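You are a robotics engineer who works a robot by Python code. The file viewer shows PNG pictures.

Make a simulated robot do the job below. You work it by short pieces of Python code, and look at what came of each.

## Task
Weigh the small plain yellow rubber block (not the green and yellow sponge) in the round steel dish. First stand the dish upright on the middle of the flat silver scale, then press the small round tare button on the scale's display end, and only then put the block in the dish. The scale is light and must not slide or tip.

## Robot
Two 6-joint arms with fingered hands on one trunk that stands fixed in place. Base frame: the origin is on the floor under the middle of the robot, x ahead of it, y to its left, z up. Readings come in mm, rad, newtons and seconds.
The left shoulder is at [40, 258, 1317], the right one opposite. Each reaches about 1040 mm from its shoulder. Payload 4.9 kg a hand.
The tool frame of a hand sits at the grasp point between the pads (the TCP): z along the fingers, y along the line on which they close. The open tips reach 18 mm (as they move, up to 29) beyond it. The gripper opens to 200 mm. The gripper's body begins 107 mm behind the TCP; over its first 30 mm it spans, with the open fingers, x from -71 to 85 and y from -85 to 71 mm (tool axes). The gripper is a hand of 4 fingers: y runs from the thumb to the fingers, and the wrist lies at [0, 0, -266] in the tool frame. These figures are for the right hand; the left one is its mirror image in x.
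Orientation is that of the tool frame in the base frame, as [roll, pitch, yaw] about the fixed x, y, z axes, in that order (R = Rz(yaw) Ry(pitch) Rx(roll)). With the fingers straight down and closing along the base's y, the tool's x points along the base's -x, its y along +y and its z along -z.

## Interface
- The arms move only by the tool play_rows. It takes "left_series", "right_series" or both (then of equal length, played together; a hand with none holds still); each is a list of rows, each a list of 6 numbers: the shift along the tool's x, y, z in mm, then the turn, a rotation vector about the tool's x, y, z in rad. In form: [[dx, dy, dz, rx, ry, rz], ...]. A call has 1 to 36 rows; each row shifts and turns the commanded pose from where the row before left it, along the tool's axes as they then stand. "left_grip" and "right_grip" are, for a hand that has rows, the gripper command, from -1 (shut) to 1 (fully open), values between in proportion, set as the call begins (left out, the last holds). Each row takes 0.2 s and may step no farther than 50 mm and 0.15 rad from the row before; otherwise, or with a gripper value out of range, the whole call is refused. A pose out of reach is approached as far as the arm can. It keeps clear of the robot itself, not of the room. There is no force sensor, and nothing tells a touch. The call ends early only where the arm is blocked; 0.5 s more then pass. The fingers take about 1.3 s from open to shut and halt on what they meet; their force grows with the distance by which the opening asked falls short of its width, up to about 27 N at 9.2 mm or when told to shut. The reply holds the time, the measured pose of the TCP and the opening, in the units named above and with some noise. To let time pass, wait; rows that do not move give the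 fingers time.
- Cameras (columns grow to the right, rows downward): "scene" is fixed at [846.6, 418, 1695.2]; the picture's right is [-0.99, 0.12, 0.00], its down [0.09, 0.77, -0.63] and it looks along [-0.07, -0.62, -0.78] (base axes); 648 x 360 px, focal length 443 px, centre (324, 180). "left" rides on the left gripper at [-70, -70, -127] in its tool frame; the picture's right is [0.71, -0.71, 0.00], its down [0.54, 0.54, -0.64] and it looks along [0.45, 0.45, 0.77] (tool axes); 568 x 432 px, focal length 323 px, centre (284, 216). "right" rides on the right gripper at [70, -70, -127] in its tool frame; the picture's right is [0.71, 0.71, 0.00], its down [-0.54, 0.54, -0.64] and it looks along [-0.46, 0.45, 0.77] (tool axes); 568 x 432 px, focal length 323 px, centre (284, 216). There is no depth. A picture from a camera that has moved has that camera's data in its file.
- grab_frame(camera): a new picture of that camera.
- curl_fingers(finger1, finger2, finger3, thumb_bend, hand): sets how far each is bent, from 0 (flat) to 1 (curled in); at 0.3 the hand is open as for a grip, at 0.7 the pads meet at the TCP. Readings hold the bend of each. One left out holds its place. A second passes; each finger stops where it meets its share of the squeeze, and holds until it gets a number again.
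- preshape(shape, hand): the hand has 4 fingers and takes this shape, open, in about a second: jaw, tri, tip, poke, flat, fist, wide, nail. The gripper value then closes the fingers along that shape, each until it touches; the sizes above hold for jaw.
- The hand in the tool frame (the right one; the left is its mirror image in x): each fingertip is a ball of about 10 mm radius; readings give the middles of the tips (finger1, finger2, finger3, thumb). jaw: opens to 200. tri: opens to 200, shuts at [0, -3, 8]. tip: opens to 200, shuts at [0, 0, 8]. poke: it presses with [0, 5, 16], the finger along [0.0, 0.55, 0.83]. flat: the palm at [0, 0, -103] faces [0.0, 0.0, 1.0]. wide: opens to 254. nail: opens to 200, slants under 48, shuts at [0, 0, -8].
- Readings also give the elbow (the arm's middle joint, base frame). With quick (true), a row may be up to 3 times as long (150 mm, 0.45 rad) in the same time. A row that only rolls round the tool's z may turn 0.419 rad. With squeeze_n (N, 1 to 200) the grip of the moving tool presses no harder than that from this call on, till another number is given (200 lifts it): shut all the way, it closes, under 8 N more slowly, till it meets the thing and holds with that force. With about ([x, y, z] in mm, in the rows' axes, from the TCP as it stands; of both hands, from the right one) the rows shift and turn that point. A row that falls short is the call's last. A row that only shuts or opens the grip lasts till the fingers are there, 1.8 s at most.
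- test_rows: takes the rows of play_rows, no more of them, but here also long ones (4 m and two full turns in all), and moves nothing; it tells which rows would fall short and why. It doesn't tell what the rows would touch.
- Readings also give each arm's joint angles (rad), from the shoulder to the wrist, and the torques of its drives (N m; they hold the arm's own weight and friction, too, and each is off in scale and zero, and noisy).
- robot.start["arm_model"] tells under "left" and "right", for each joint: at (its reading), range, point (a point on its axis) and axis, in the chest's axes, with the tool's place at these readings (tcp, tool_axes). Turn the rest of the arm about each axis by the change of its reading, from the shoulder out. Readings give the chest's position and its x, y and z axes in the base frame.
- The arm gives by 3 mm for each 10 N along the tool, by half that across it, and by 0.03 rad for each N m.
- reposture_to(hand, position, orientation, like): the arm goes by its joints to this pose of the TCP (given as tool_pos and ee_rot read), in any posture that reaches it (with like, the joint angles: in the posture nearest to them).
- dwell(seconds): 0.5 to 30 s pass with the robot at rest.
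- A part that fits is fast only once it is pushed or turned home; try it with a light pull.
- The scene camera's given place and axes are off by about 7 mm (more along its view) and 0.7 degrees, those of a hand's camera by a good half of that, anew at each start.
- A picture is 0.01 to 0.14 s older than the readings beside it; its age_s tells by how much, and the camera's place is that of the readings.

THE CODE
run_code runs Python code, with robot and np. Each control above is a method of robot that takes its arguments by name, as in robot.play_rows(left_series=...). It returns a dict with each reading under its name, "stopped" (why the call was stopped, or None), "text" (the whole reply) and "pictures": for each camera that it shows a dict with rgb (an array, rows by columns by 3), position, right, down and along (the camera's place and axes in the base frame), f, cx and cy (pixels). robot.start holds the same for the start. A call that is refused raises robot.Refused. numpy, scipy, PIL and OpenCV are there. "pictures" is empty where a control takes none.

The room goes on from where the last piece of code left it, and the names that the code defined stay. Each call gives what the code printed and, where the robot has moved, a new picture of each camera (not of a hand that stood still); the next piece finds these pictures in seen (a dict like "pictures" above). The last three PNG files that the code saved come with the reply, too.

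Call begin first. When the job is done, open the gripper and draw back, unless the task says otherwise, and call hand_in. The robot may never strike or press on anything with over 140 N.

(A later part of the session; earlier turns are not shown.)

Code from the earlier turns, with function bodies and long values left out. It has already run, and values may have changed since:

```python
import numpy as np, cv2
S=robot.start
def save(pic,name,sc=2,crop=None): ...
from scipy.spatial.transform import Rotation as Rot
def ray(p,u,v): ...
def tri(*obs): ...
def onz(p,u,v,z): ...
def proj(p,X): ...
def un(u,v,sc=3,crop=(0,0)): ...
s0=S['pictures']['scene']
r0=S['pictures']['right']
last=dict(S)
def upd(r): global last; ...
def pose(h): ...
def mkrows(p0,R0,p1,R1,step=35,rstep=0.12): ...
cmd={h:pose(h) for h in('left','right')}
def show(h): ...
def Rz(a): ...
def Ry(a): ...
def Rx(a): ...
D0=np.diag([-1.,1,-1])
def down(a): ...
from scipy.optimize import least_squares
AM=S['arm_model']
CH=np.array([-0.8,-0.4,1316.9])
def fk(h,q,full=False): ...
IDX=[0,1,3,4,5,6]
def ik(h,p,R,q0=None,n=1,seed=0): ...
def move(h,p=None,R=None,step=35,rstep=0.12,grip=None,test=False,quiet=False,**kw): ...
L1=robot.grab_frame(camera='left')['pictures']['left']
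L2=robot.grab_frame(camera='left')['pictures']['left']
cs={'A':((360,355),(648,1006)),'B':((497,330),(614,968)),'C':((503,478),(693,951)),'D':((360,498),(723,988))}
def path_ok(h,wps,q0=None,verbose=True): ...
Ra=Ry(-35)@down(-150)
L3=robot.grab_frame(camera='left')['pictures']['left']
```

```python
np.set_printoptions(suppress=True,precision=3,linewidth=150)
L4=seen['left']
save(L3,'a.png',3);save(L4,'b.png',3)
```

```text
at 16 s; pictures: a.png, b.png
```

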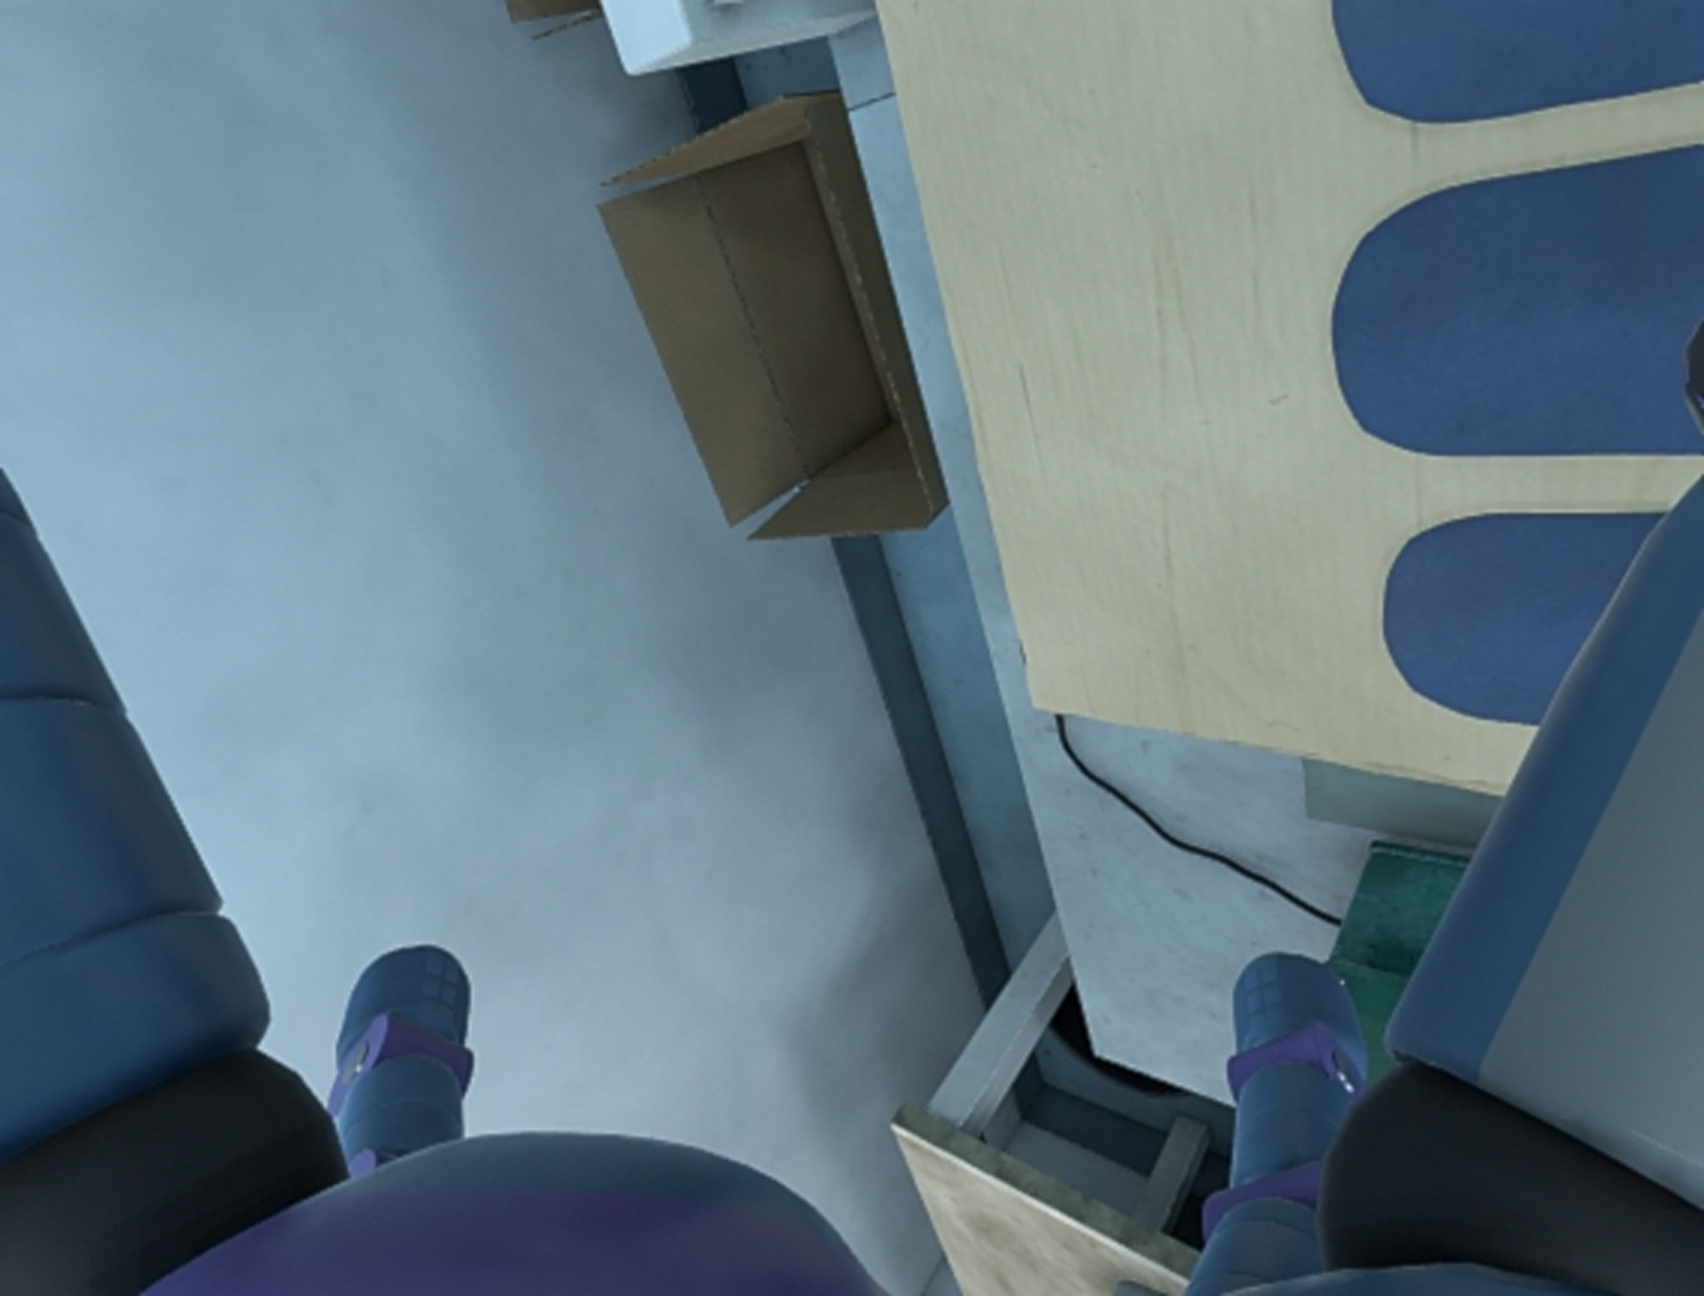

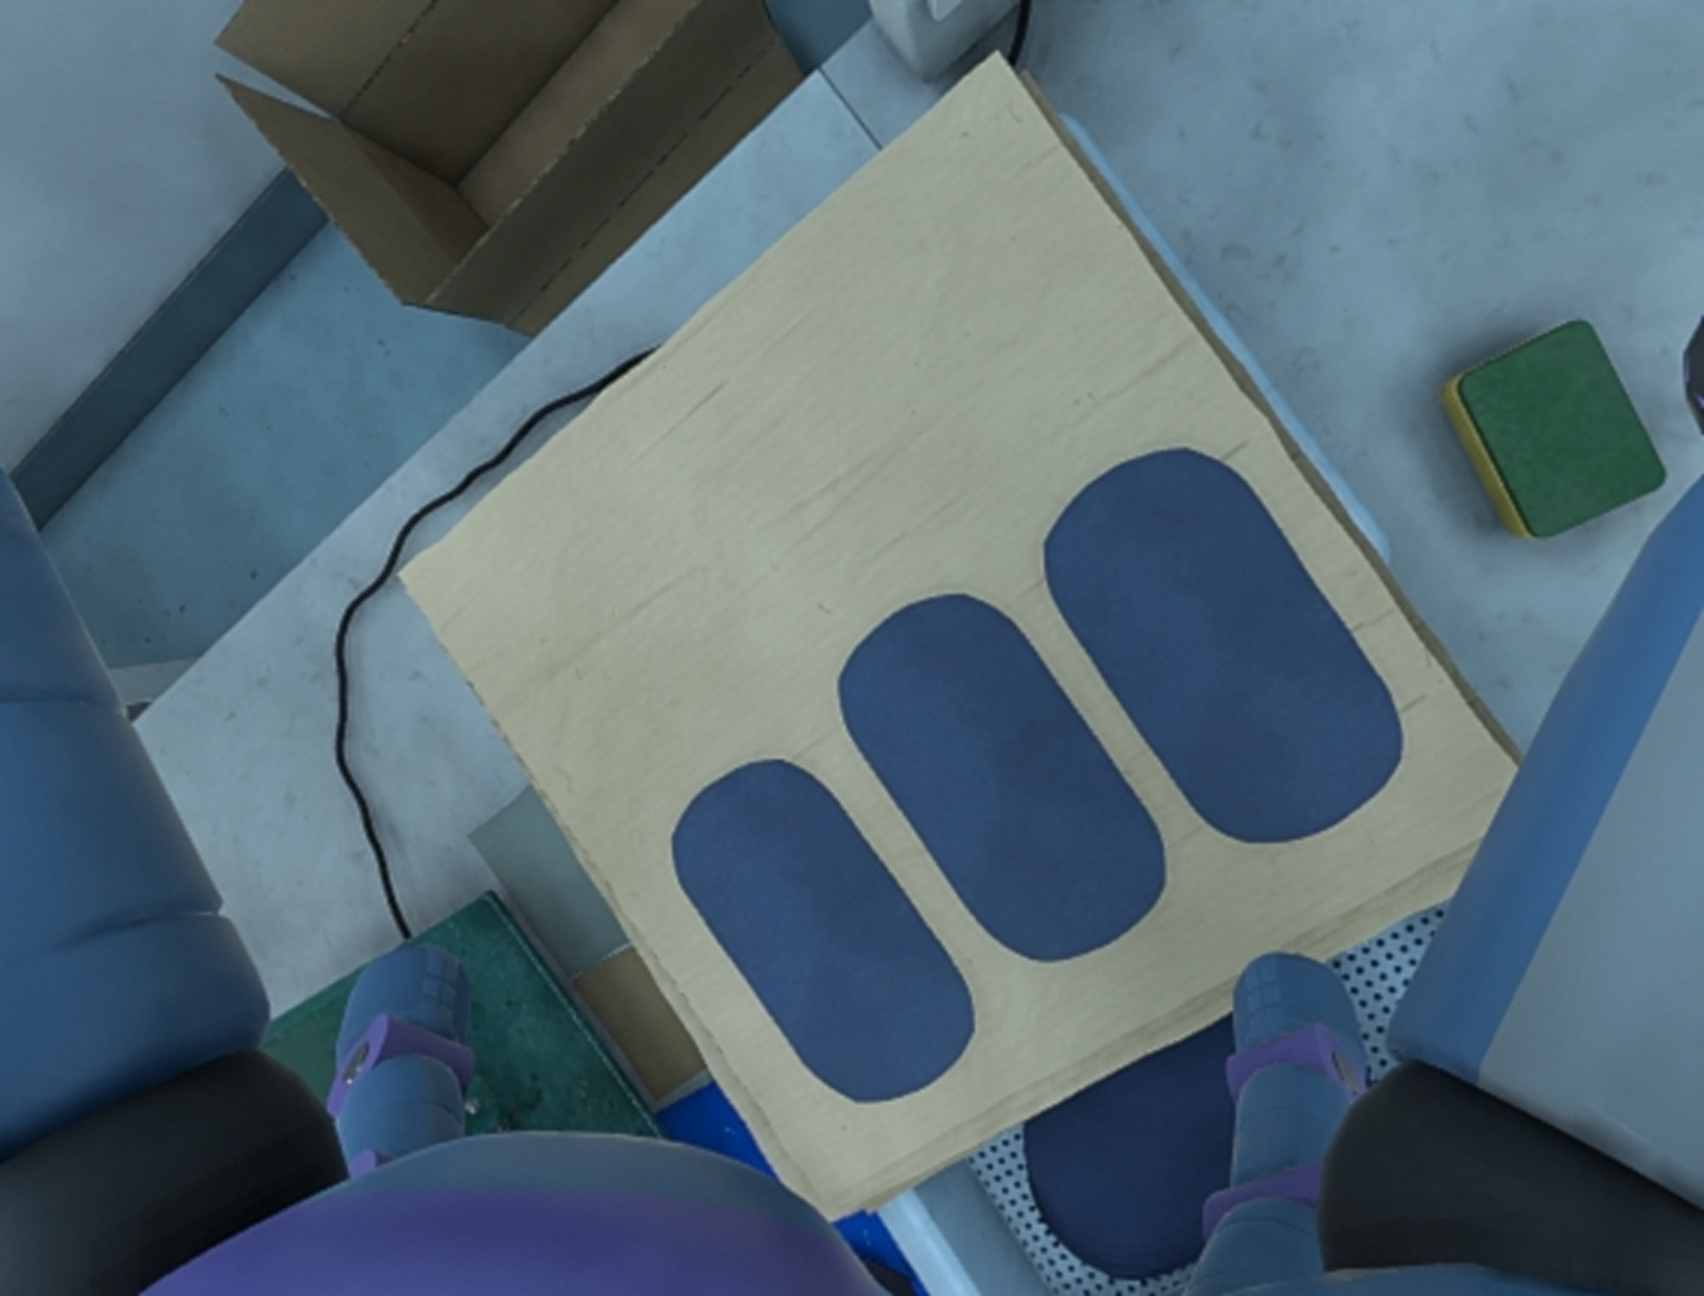

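```python
def grab(c):
    r=robot.grab_frame(camera=c);return r['pictures'][c]
Rb=Ry(-35)@down(-240)
path_ok('left',[([740,258,1200],Ry(-35)@down(-60)),([740,258,1200],Ry(-35)@down(-150)),([740,258,1200],Rb),([850,120,1100],Rb)])
move('left',[740,258,1200],Ry(-35)@down(-60),rstep=0.145)
move('left',[740,258,1200],Ry(-35)@down(-150),rstep=0.145)
move('left',[740,258,1200],Rb,rstep=0.145)
L5=grab('left')
move('left',[850,120,1100],Rb)
L6=grab('left')
save(L5,'a.png',3);save(L6,'b.png',3)
```

```text
[ 740.  258. 1200.] [ 0.868  0.001  0.     1.703  1.038 -2.567  1.561] worst 0 elbow [ 345.  258. 1101.]
[ 740.  258. 1200.] [ 0.868  0.001  0.     1.703  1.038 -2.567 -0.01 ] worst 0 elbow [ 345.  258. 1101.]
[ 740.  258. 1200.] [ 0.868  0.001  0.     1.703  1.038 -2.567 -1.58 ] worst 0 elbow [ 345.  258. 1101.]
[ 850.  120. 1100.] [ 0.933 -0.255  0.     1.205  0.352 -1.865 -1.934] worst 0 elbow [ 349.  164. 1128.]
left t 18.2 pos [741.1, 258.9, 1199.9] rot [2.594, 0.288, 2.009] gap 253.6 q [0.864, 0.002, 0.0, 1.709, 1.038, -2.569, 1.557] elbow [344.9, 257.4, 1099.9] stopped None
left t 20.8 pos [740.9, 258.5, 1201.1] rot [2.813, -0.522, 0.602] gap 253.6 q [0.871, 0.002, 0.0, 1.702, 1.045, -2.576, -0.014] elbow [344.8, 259.8, 1100.6] stopped None
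left t 23.4 pos [741.2, 259.3, 1200.0] rot [-2.594, -0.289, -1.134] gap 253.6 q [0.867, 0.002, 0.0, 1.705, 1.042, -2.569, -1.585] elbow [346.1, 259.9, 1099.3] stopped None
left t 25.2 pos [850.2, 118.3, 1098.7] rot [-2.599, -0.29, -1.128] gap 253.6 q [0.932, -0.258, 0.0, 1.201, 0.346, -1.861, -1.934] elbow [348.4, 160.1, 1126.1] stopped None
at 25 s; pictures: scene, left, a.png, b.png
```

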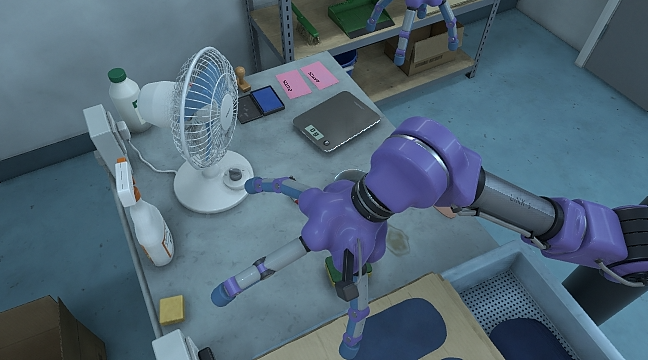

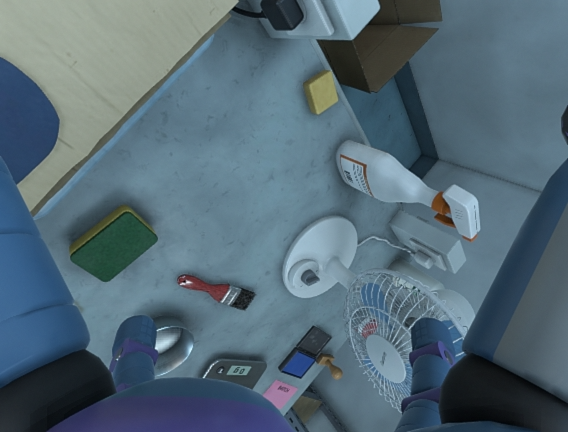

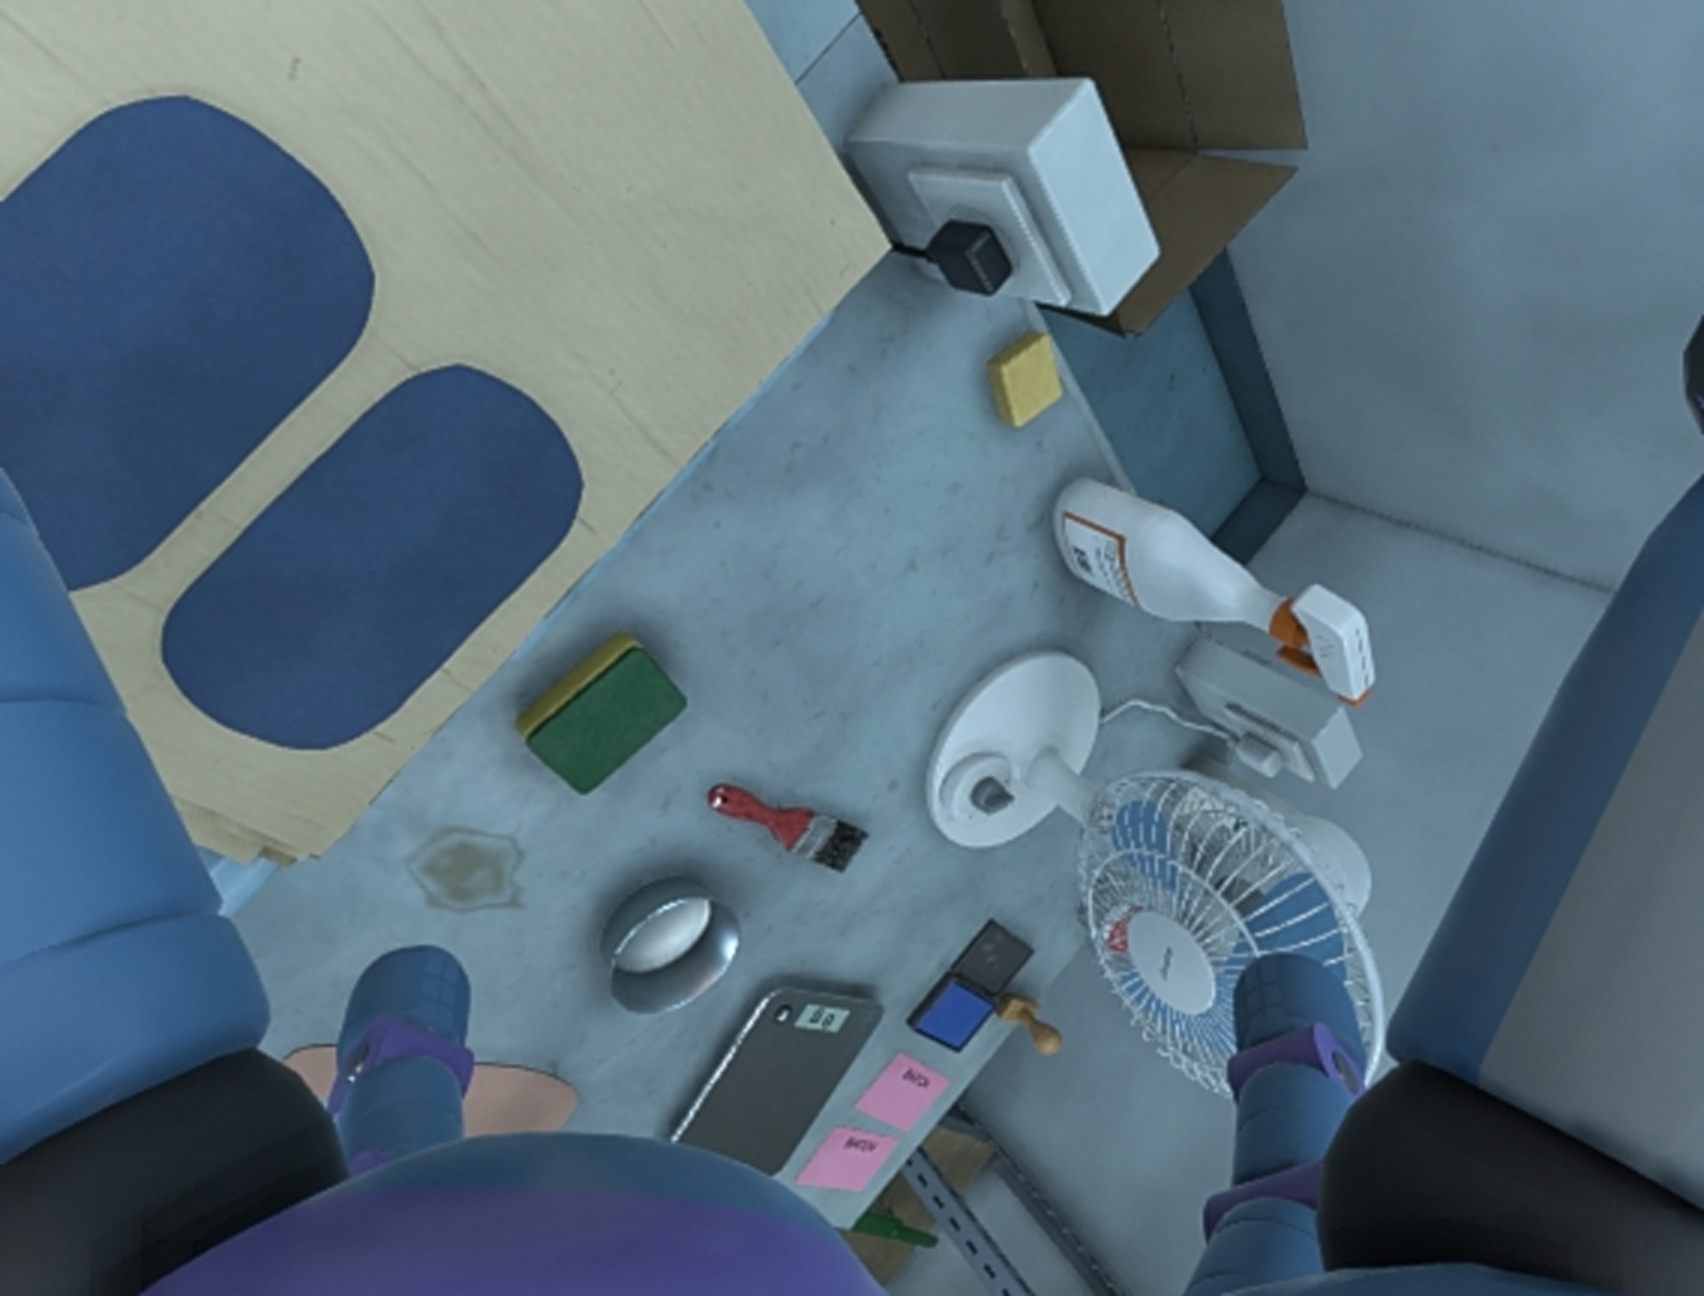

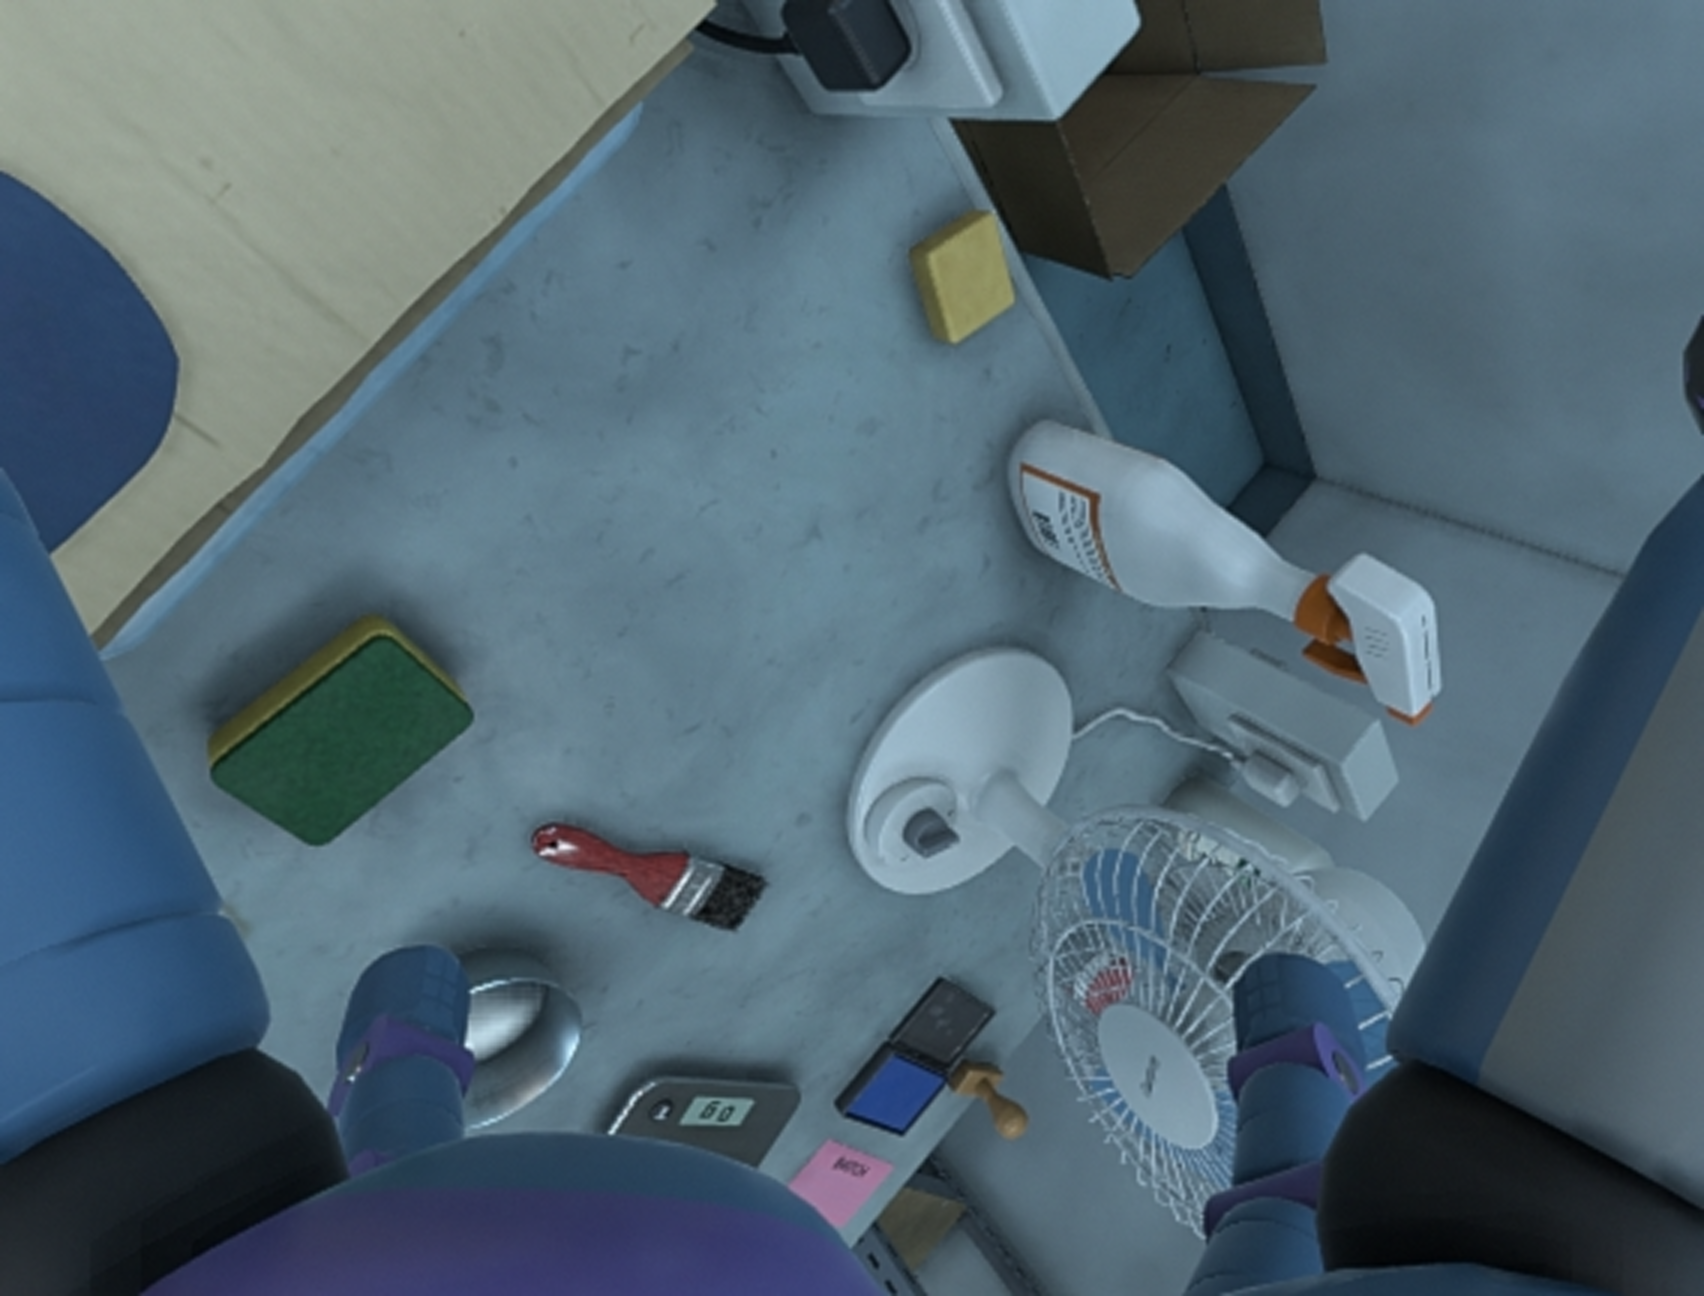

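```python
cs={'A':((360,355),(648,1006),(1062,395),(1014,300)),'B':((497,330),(614,968),(1018,427),(953,342)),'C':((503,478),(693,951),(1002,369),(927,258)),'D':((360,498),(723,988),(1046,334),(992,212))}
for n,(a,b,c,d) in cs.items(): print(n,tri((L2,*un(*b)),(L5,*un(*c)),(L6,*un(*d))),tri((s0,*un(*a,6,(100,240))),(L2,*un(*b)),(L5,*un(*c)),(L6,*un(*d))))
print('button',tri((r0,*un(991,735)),(L5,*un(783,1014)),(L6,*un(661,1110))))
print('hole',tri((r0,*un(1360,848)),(L5,*un(722,799)),(L6,*un(552,845))))
print('knob',tri((r0,*un(1008,1045)),(L5,*un(992,795)),(L6,*un(932,832))))
print('pink',tri((r0,*un(575,748)),(L5,*un(902,1053)),(L6,*un(829,1140))))
print(robot.test_rows(left_series=[list(map(float,cmd['left'][1].T@(np.array([1130,10,780])-cmd['left'][0])))+[0,0,0]])['text'])
```

```text
A (array([1148.3,   -7.4,  783.9]), [4.8, 4.6, 1.4]) (array([1155.9,  -14.9,  777.6]), [8.3, 7.4, 2.1, 4.3])
B (array([1101.4,  -10.9,  783.7]), [5.4, 4.6, 1.8]) (array([1107.4,  -18. ,  778.2]), [8.8, 8.2, 1.8, 4.0])
C (array([1095.3,   41.6,  785.2]), [8.1, 5.4, 3.4]) (array([1099.5,   37.1,  781.3]), [6.3, 10.1, 3.5, 3.0])
D (array([1144.1,   44.6,  781.8]), [6.0, 4.5, 1.8]) (array([1149.7,   39.1,  777.3]), [8.4, 8.6, 2.1, 2.9])
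button (array([ 724.4, -414.9,  785.5]), [4.0, 3.7, 1.7])
hole (array([ 768. , -161.1,  776.5]), [7.4, 4.5, 3.2])
knob (array([ 976.1, -310.6,  815.6]), [4.2, 3.2, 1.6])
pink (array([ 810. , -628.1,  770.5]), [4.1, 4.3, 1.0])
left hand would fall short: row 1 (row 1: the arm is stretched; short by 300.0 mm and 0.0 rad; no clear posture reaches the last pose from here)
left fingertips at the last pose, as now bent (base frame): [[1069.0, 130.0, 748.0], [1028.0, -58.0, 719.0], [1182.0, -109.0, 828.0], [1221.0, 79.0, 859.0]]
at 25 s; pictures: scene
```

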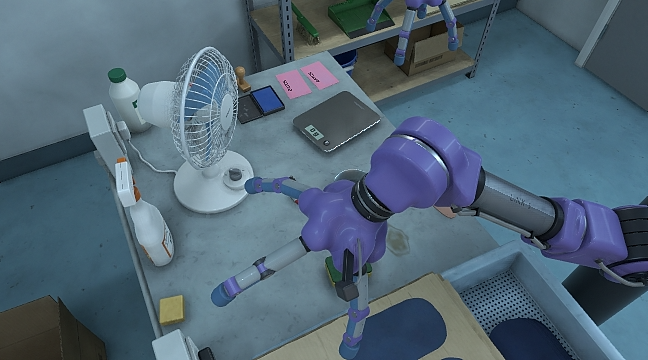

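```python
W=[([740,258,1200],Ry(-35)@down(-150)),([740,258,1200],Ry(-35)@down(-60)),([650,330,1180],Ry(-30)@down(15))]
path_ok('left',W)
for p,R in W: move('left',p,R,rstep=0.145,quiet=True)
L7=grab('left')
W=[([560,400,1180],Rz(35)@Ry(-38)@down(10))]
if path_ok('left',W)<1:
    for p,R in W: move('left',p,R,rstep=0.145)
L8=grab('left')
save(L7,'a.png',3);save(L8,'b.png',3)
```

```text
[ 740.  258. 1200.] [ 0.868  0.001  0.     1.703  1.038 -2.567 -0.01 ] worst 0 elbow [ 345.  258. 1101.]
[ 740.  258. 1200.] [ 0.868  0.001  0.     1.703  1.038 -2.567  1.561] worst 0 elbow [ 345.  258. 1101.]
[ 650.  330. 1180.] [ 0.667  0.319  0.     1.948  1.445 -2.626  3.002] worst 38.6 elbow [ 284.  375. 1059.]
STOPPED None ['left hand out of reach, approached as far as the arm can: row 6 (row 6: joint 5 at its end (1 is at the shoulder); short by 7.0 mm and 0.07 rad)']
left t 32.4 pos [694.5, 299.2, 1187.5] rot [2.924, 0.536, 2.756] gap 253.6 q [0.792, 0.127, 0.0, 1.841, 1.41, -2.847, 2.555] elbow [326.2, 308.5, 1079.4] stopped None
Traceback (most recent call last):
  File "code11", line 4, in <module>
    for p,R in W: move('left',p,R,rstep=0.145,quiet=True)
                  ~~~~^^^^^^^^^^^^^^^^^^^^^^^^^^^^^^^^^^^
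  File "code5", line 43, in move
    print('STOPPED',r['stopped'],bad);cmd[h]=pose(h);show(h);raise RuntimeError('short')
                                                             ^^^^^^^^^^^^^^^^^^^^^^^^^^^
RuntimeError: short
at 32 s; pictures: scene, left
```

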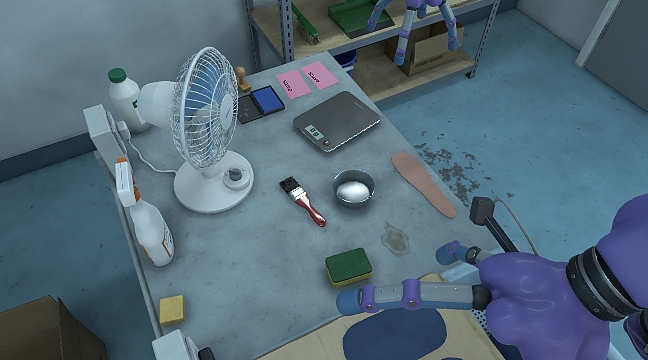

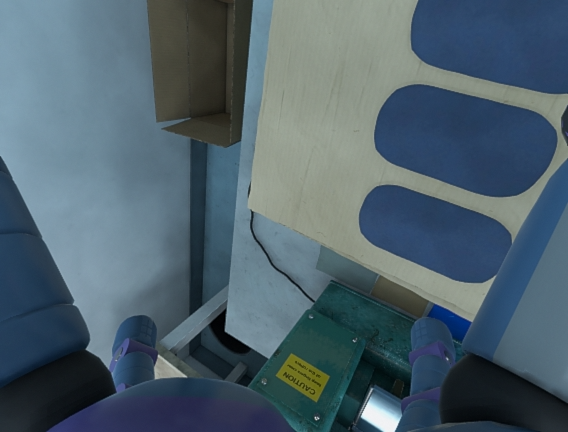

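```python
def go(h,W,**kw):
    w=path_ok(h,W,verbose=False)
    if w>1.5:
        path_ok(h,W);raise RuntimeError('plan bad')
    for i,(p,R) in enumerate(W): r=move(h,p,R,quiet=(i<len(W)-1),**kw)
    return r
L7=seen['left']
for tilt in(40,45,50):
  for a in (0,15,30):
    W=[([700,299,1190],Ry(-40)@down(-10)),([560,380,1170],Rz(25)@Ry(-tilt)@down(a))]
    print(tilt,a,path_ok('left',W,verbose=False))
```

```text
40 0 36.2
40 15 49.0
40 30 62.6
45 0 19.7
45 15 34.6
45 30 49.2
50 0 4.8
50 15 21.4
50 30 36.9
at 32 s; pictures: none, as the robot has not moved
```

```python
W=[([720,280,1190],Ry(-40)@down(-100)),([700,280,1190],Ry(-40)@down(-200)),([680,280,1180],Ry(-40)@down(-290)),([530,280,1150],Ry(-40)@down(-300))]
path_ok('left',W)
go('left',W,rstep=0.145)
L8=grab('left')
save(L8,'a.png',3)
```

```text
[ 720.  280. 1190.] [ 0.755  0.076  0.     1.852  1.031 -2.456  0.799] worst 0 elbow [ 318.  286. 1068.]
[ 700.  280. 1190.] [ 0.724  0.083  0.     1.92   1.099 -2.532 -0.88 ] worst 0 elbow [ 310.  289. 1060.]
[ 680.  280. 1180.] [ 0.671  0.093  0.     1.99   1.14  -2.57  -2.41 ] worst 0 elbow [ 296.  292. 1046.]
[ 530.  280. 1150.] [ 0.359  0.331  0.     2.458  1.662 -2.862 -2.073] worst 5.4 elbow [194. 379. 998.]
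[ 720.  280. 1190.] [ 0.755  0.076  0.     1.852  1.031 -2.456  0.799] worst 0 elbow [ 318.  286. 1068.]
[ 700.  280. 1190.] [ 0.724  0.083  0.     1.92   1.099 -2.532 -0.88 ] worst 0 elbow [ 310.  289. 1060.]
[ 680.  280. 1180.] [ 0.671  0.093  0.     1.99   1.14  -2.57  -2.41 ] worst 0 elbow [ 296.  292. 1046.]
[ 530.  280. 1150.] [ 0.359  0.331  0.     2.458  1.662 -2.862 -2.073] worst 5.4 elbow [194. 379. 998.]
Traceback (most recent call last):
  File "code13", line 4, in <module>
    go('left',W,rstep=0.145)
    ~~^^^^^^^^^^^^^^^^^^^^^^
  File "code12", line 5, in go
    path_ok(h,W);raise RuntimeError('plan bad')
                 ^^^^^^^^^^^^^^^^^^^^^^^^^^^^^^
RuntimeError: plan bad
at 32 s; pictures: none, as the robot has not moved
```

```python
W[-1]=([590,280,1160],Ry(-42)@down(-305))
go('left',W,rstep=0.145)
L8=grab('left')
save(L8,'a.png',3)
```

```text
left t 41.5 pos [586.5, 280.2, 1161.8] rot [-2.509, 0.394, -2.049] gap 253.6 q [0.464, 0.168, 0.0, 2.311, 1.391, -2.772, -2.416] elbow [235.1, 319.5, 1004.0] stopped None
at 41 s; pictures: scene, left, a.png
```

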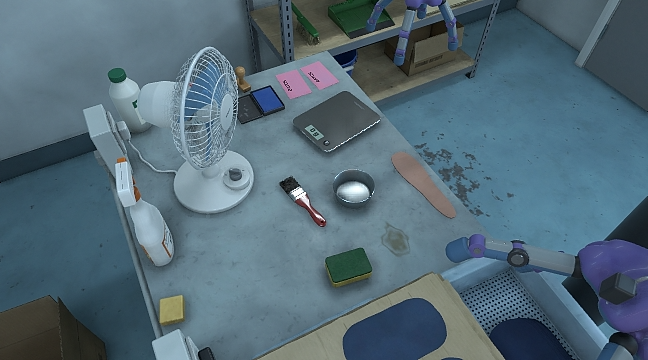

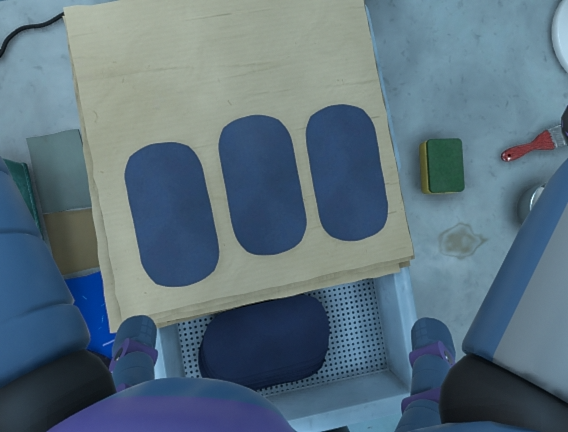

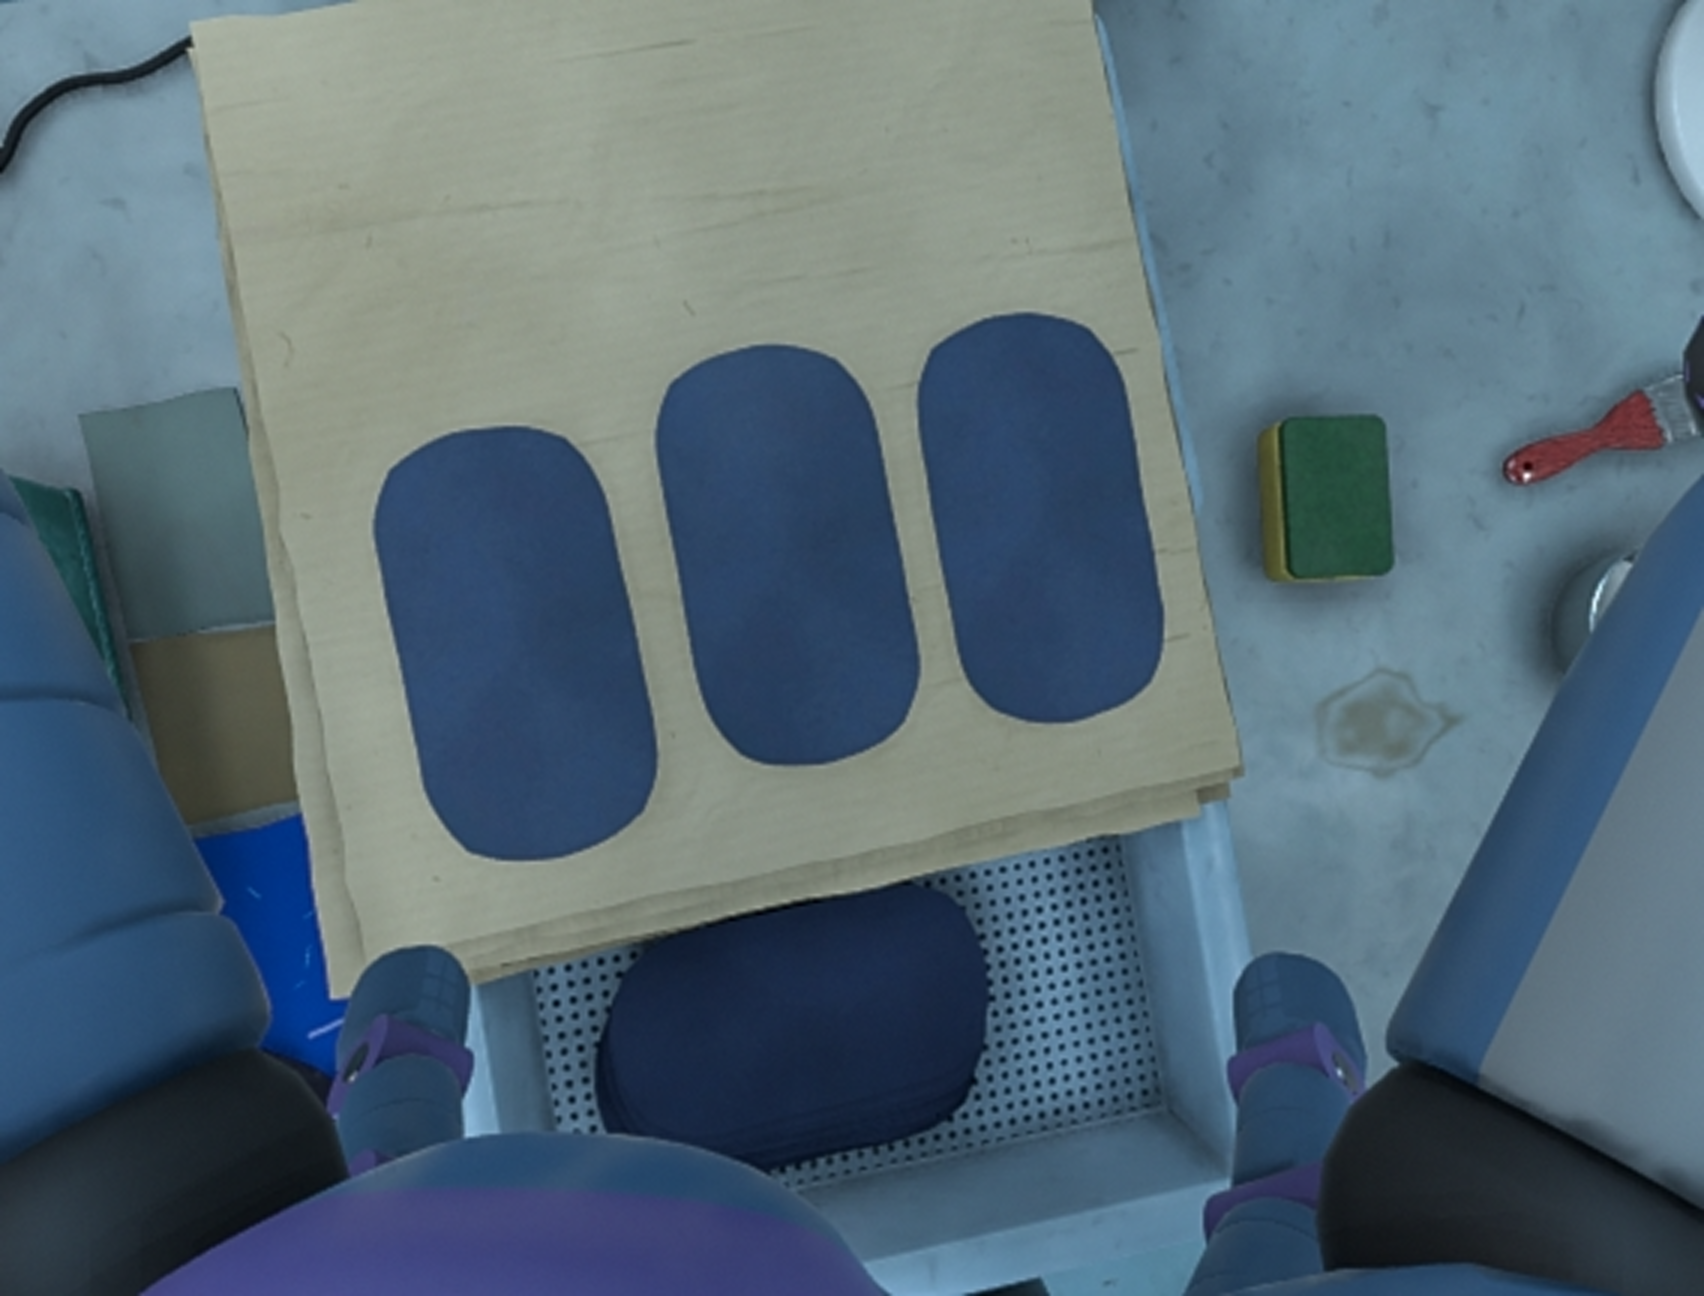

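```python
print('machine',tri((L7,310,311),(L3,*un(1335,965))))
for n,a in [('insole toe',(1190,458)),('insole heel',(1358,653)),('brush tip',(855,535)),('brush end',(972,680))]:
    print(n,onz(s0,*un(*a),765))
best=None
for W in ([([590,380,1180],Rz(35)@Ry(-50)@down(-310))],[([590,400,1180],Rx(25)@Ry(-45)@down(-305))]):
    print(path_ok('left',W))
W=[([590,400,1180],Rx(25)@Ry(-45)@down(-305))]
go('left',W)
L9=grab('left');save(L9,'a.png',3)
```

```text
machine (array([618.6, 649.6, 893.8]), [0.1, 0.1])
insole toe [ 544.1 -398.5  765. ]
insole heel [ 452.1 -164.9  765. ]
brush tip [ 864.4 -341.9  765. ]
brush end [ 777.6 -176.2  765. ]
[ 590.  380. 1180.] [ 0.466  0.039  0.     2.27   0.541 -2.506 -2.583] worst 0 elbow [236. 272. 999.]
0
[ 590.  400. 1180.] [ 0.4    0.517  0.     2.317  1.107 -2.426 -2.872] worst 0 elbow [ 196.  442. 1031.]
0
left t 42.7 pos [586.8, 400.6, 1179.6] rot [-2.736, 0.794, -2.192] gap 253.6 q [0.4, 0.513, 0.0, 2.325, 1.119, -2.45, -2.861] elbow [196.9, 441.9, 1029.6] stopped None
at 43 s; pictures: scene, left, a.png
```

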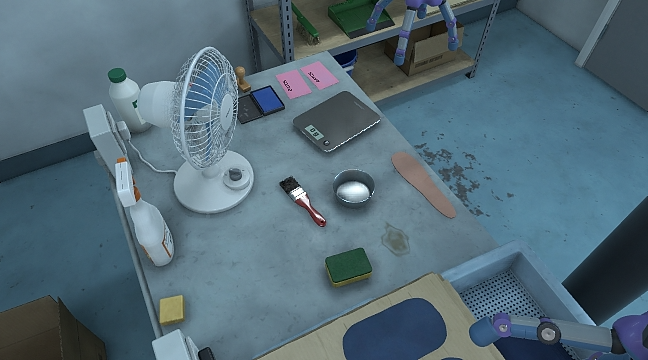

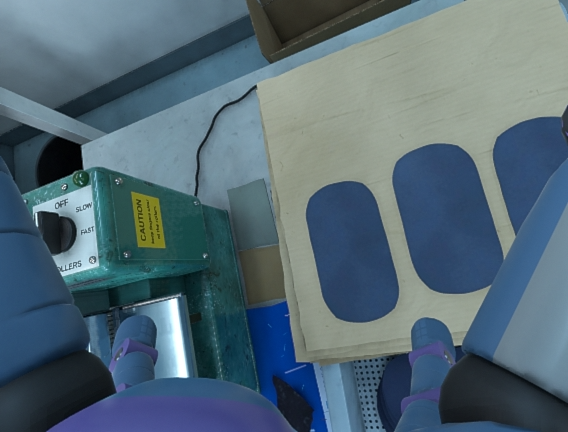

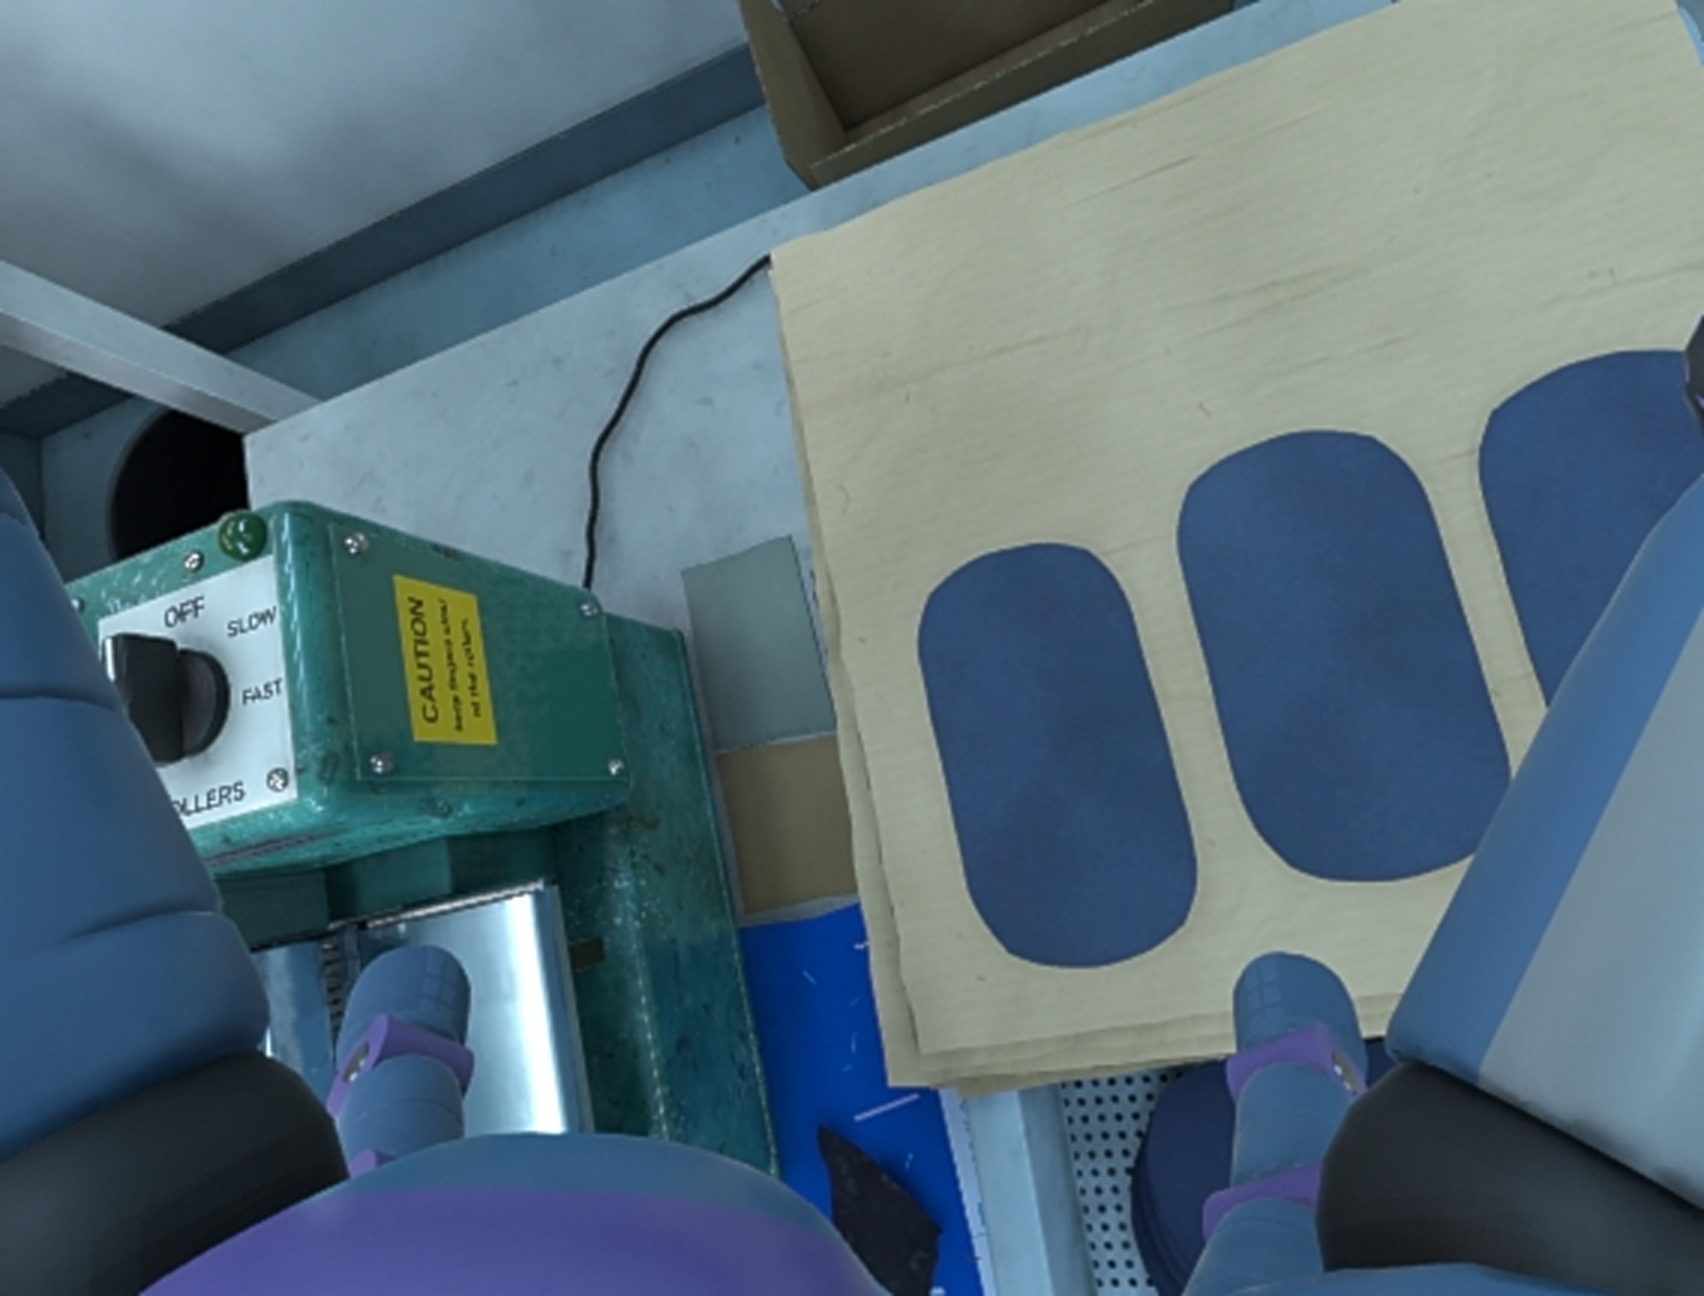

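```python
import time
VIEWS=[]
def snap(h):
    r=robot.grab_frame(camera=h);p=dict(r['pictures'][h]);p['h']=h
    VIEWS.append(p);return p
upd(robot.preshape(shape='wide',hand='right'))
cmd['right']=pose('right')
W=[([485,-553,1020],down(-30)),([470,-380,1020],down(-30)),([500,-280,1020],down(10)),([540,-450,1020],down(60)),([640,-420,1000],down(110)),([650,-330,1000],down(160)),([600,-250,1000],down(220))]
path_ok('right',W)
r=robot.grab_frame(camera='right');print(r.keys(),r['text'])
```

```text
[ 485. -553. 1020.] [-0.358  1.977  0.     1.785 -1.626  1.341  1.934] worst 0 elbow [ 122. -601. 1444.]
[ 470. -380. 1020.] [-0.478  2.523  0.     2.076 -1.117  0.836  2.316] worst 0 elbow [ 208. -475. 1572.]
[ 500. -280. 1020.] [-0.455  2.566  0.     2.157 -0.93   0.628  1.629] worst 69.1 elbow [ 206. -462. 1584.]
[ 540. -450. 1020.] [-0.608  2.507  0.     1.779 -0.991  0.935  0.447] worst 69.1 elbow [ 238. -480. 1545.]
[ 640. -420. 1000.] [-0.745  2.566  0.     1.605 -0.678  0.815 -0.631] worst 69.1 elbow [ 276. -462. 1525.]
[ 650. -330. 1000.] [-0.671  2.566  0.     1.771 -0.584  0.648 -1.442] worst 112.2 elbow [ 260. -462. 1542.]
[ 600. -250. 1000.] [-0.575  2.566  0.     1.996 -0.625  0.514 -2.317] worst 133.0 elbow [ 237. -462. 1562.]
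dict_keys(['stopped', 'text', 'taken', 'pictures']) taken
at 44 s; pictures: scene, right
```

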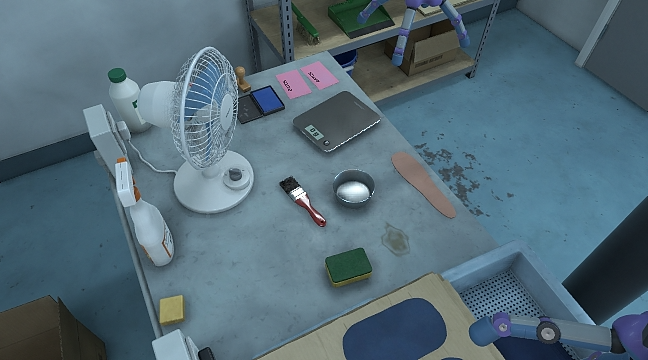

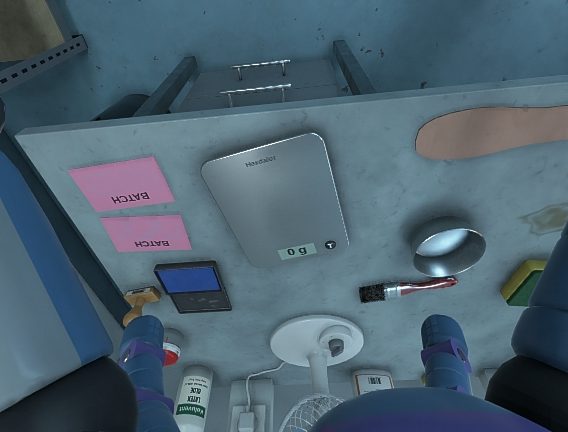

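```python
R0v=snap('right')
def toolR(az,pitch,roll=0):
    # tool z at azimuth az, pitched down by pitch; roll 0: tool y points to the left (horizontal), as down(az) tilted
    return Rz(az)@Ry(-(90-pitch))@D0@Rz(roll)
for n,p,R in [('dish',[685,-245,790],down(0)),('dishup',[685,-245,900],down(0)),('scale',[640,-490,810],down(0)),('btn',[725,-415,800],down(0)),('insole',[500,-282,775],down(0)),('insoleup',[500,-282,900],down(0)),('toe',[470,-380,765],toolR(66,0,45)),('rake',[930,-35,910],toolR(14,33,45))]:
    print(n)
    for q in ik('right',np.array(p,float),R,n=25): print('   ',q,fk('right',q,True)[2][3].round())
```

```text
dish
    [ 0.633 -0.023  0.     1.071  2.403  2.106  0.861] [ 286. -250. 1036.]
    [ 0.633 -0.023  0.     1.071  0.703 -2.107 -0.839] [ 286. -250. 1036.]
dishup
    [ 0.693 -0.025  0.     1.252  2.11   2.534  0.568] [ 303. -249. 1051.]
    [ 0.693 -0.025  0.     1.252  0.99  -2.535 -0.551] [ 303. -249. 1051.]
scale
    [0.567 0.415 0.    1.124 2.756 2.134 0.657] [ 250. -409. 1046.]
    [ 0.566  0.415  0.     1.124  1.088 -2.135 -1.011] [ 250. -409. 1046.]
btn
    [0.85  0.226 0.    0.699 2.68  1.898 0.789] [ 334. -342. 1102.]
    [ 0.85   0.226  0.     0.7    0.759 -1.899 -1.133] [ 334. -342. 1102.]
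insole
    [0.106 0.073 0.    1.776 2.304 2.405 0.672] [ 111. -286.  950.]
    [ 0.106  0.073  0.     1.776  0.99  -2.406 -0.641] [ 111. -286.  950.]
insoleup
toe
    [ 0.049  0.571  0.     0.8   -1.541  1.97  -0.444] [  87. -460. 1005.]
rake
    [ 0.811 -0.248  0.     0.734  0.095 -0.659 -0.73 ] [ 324. -167. 1092.]
at 44 s; pictures: none, as the robot has not moved
```

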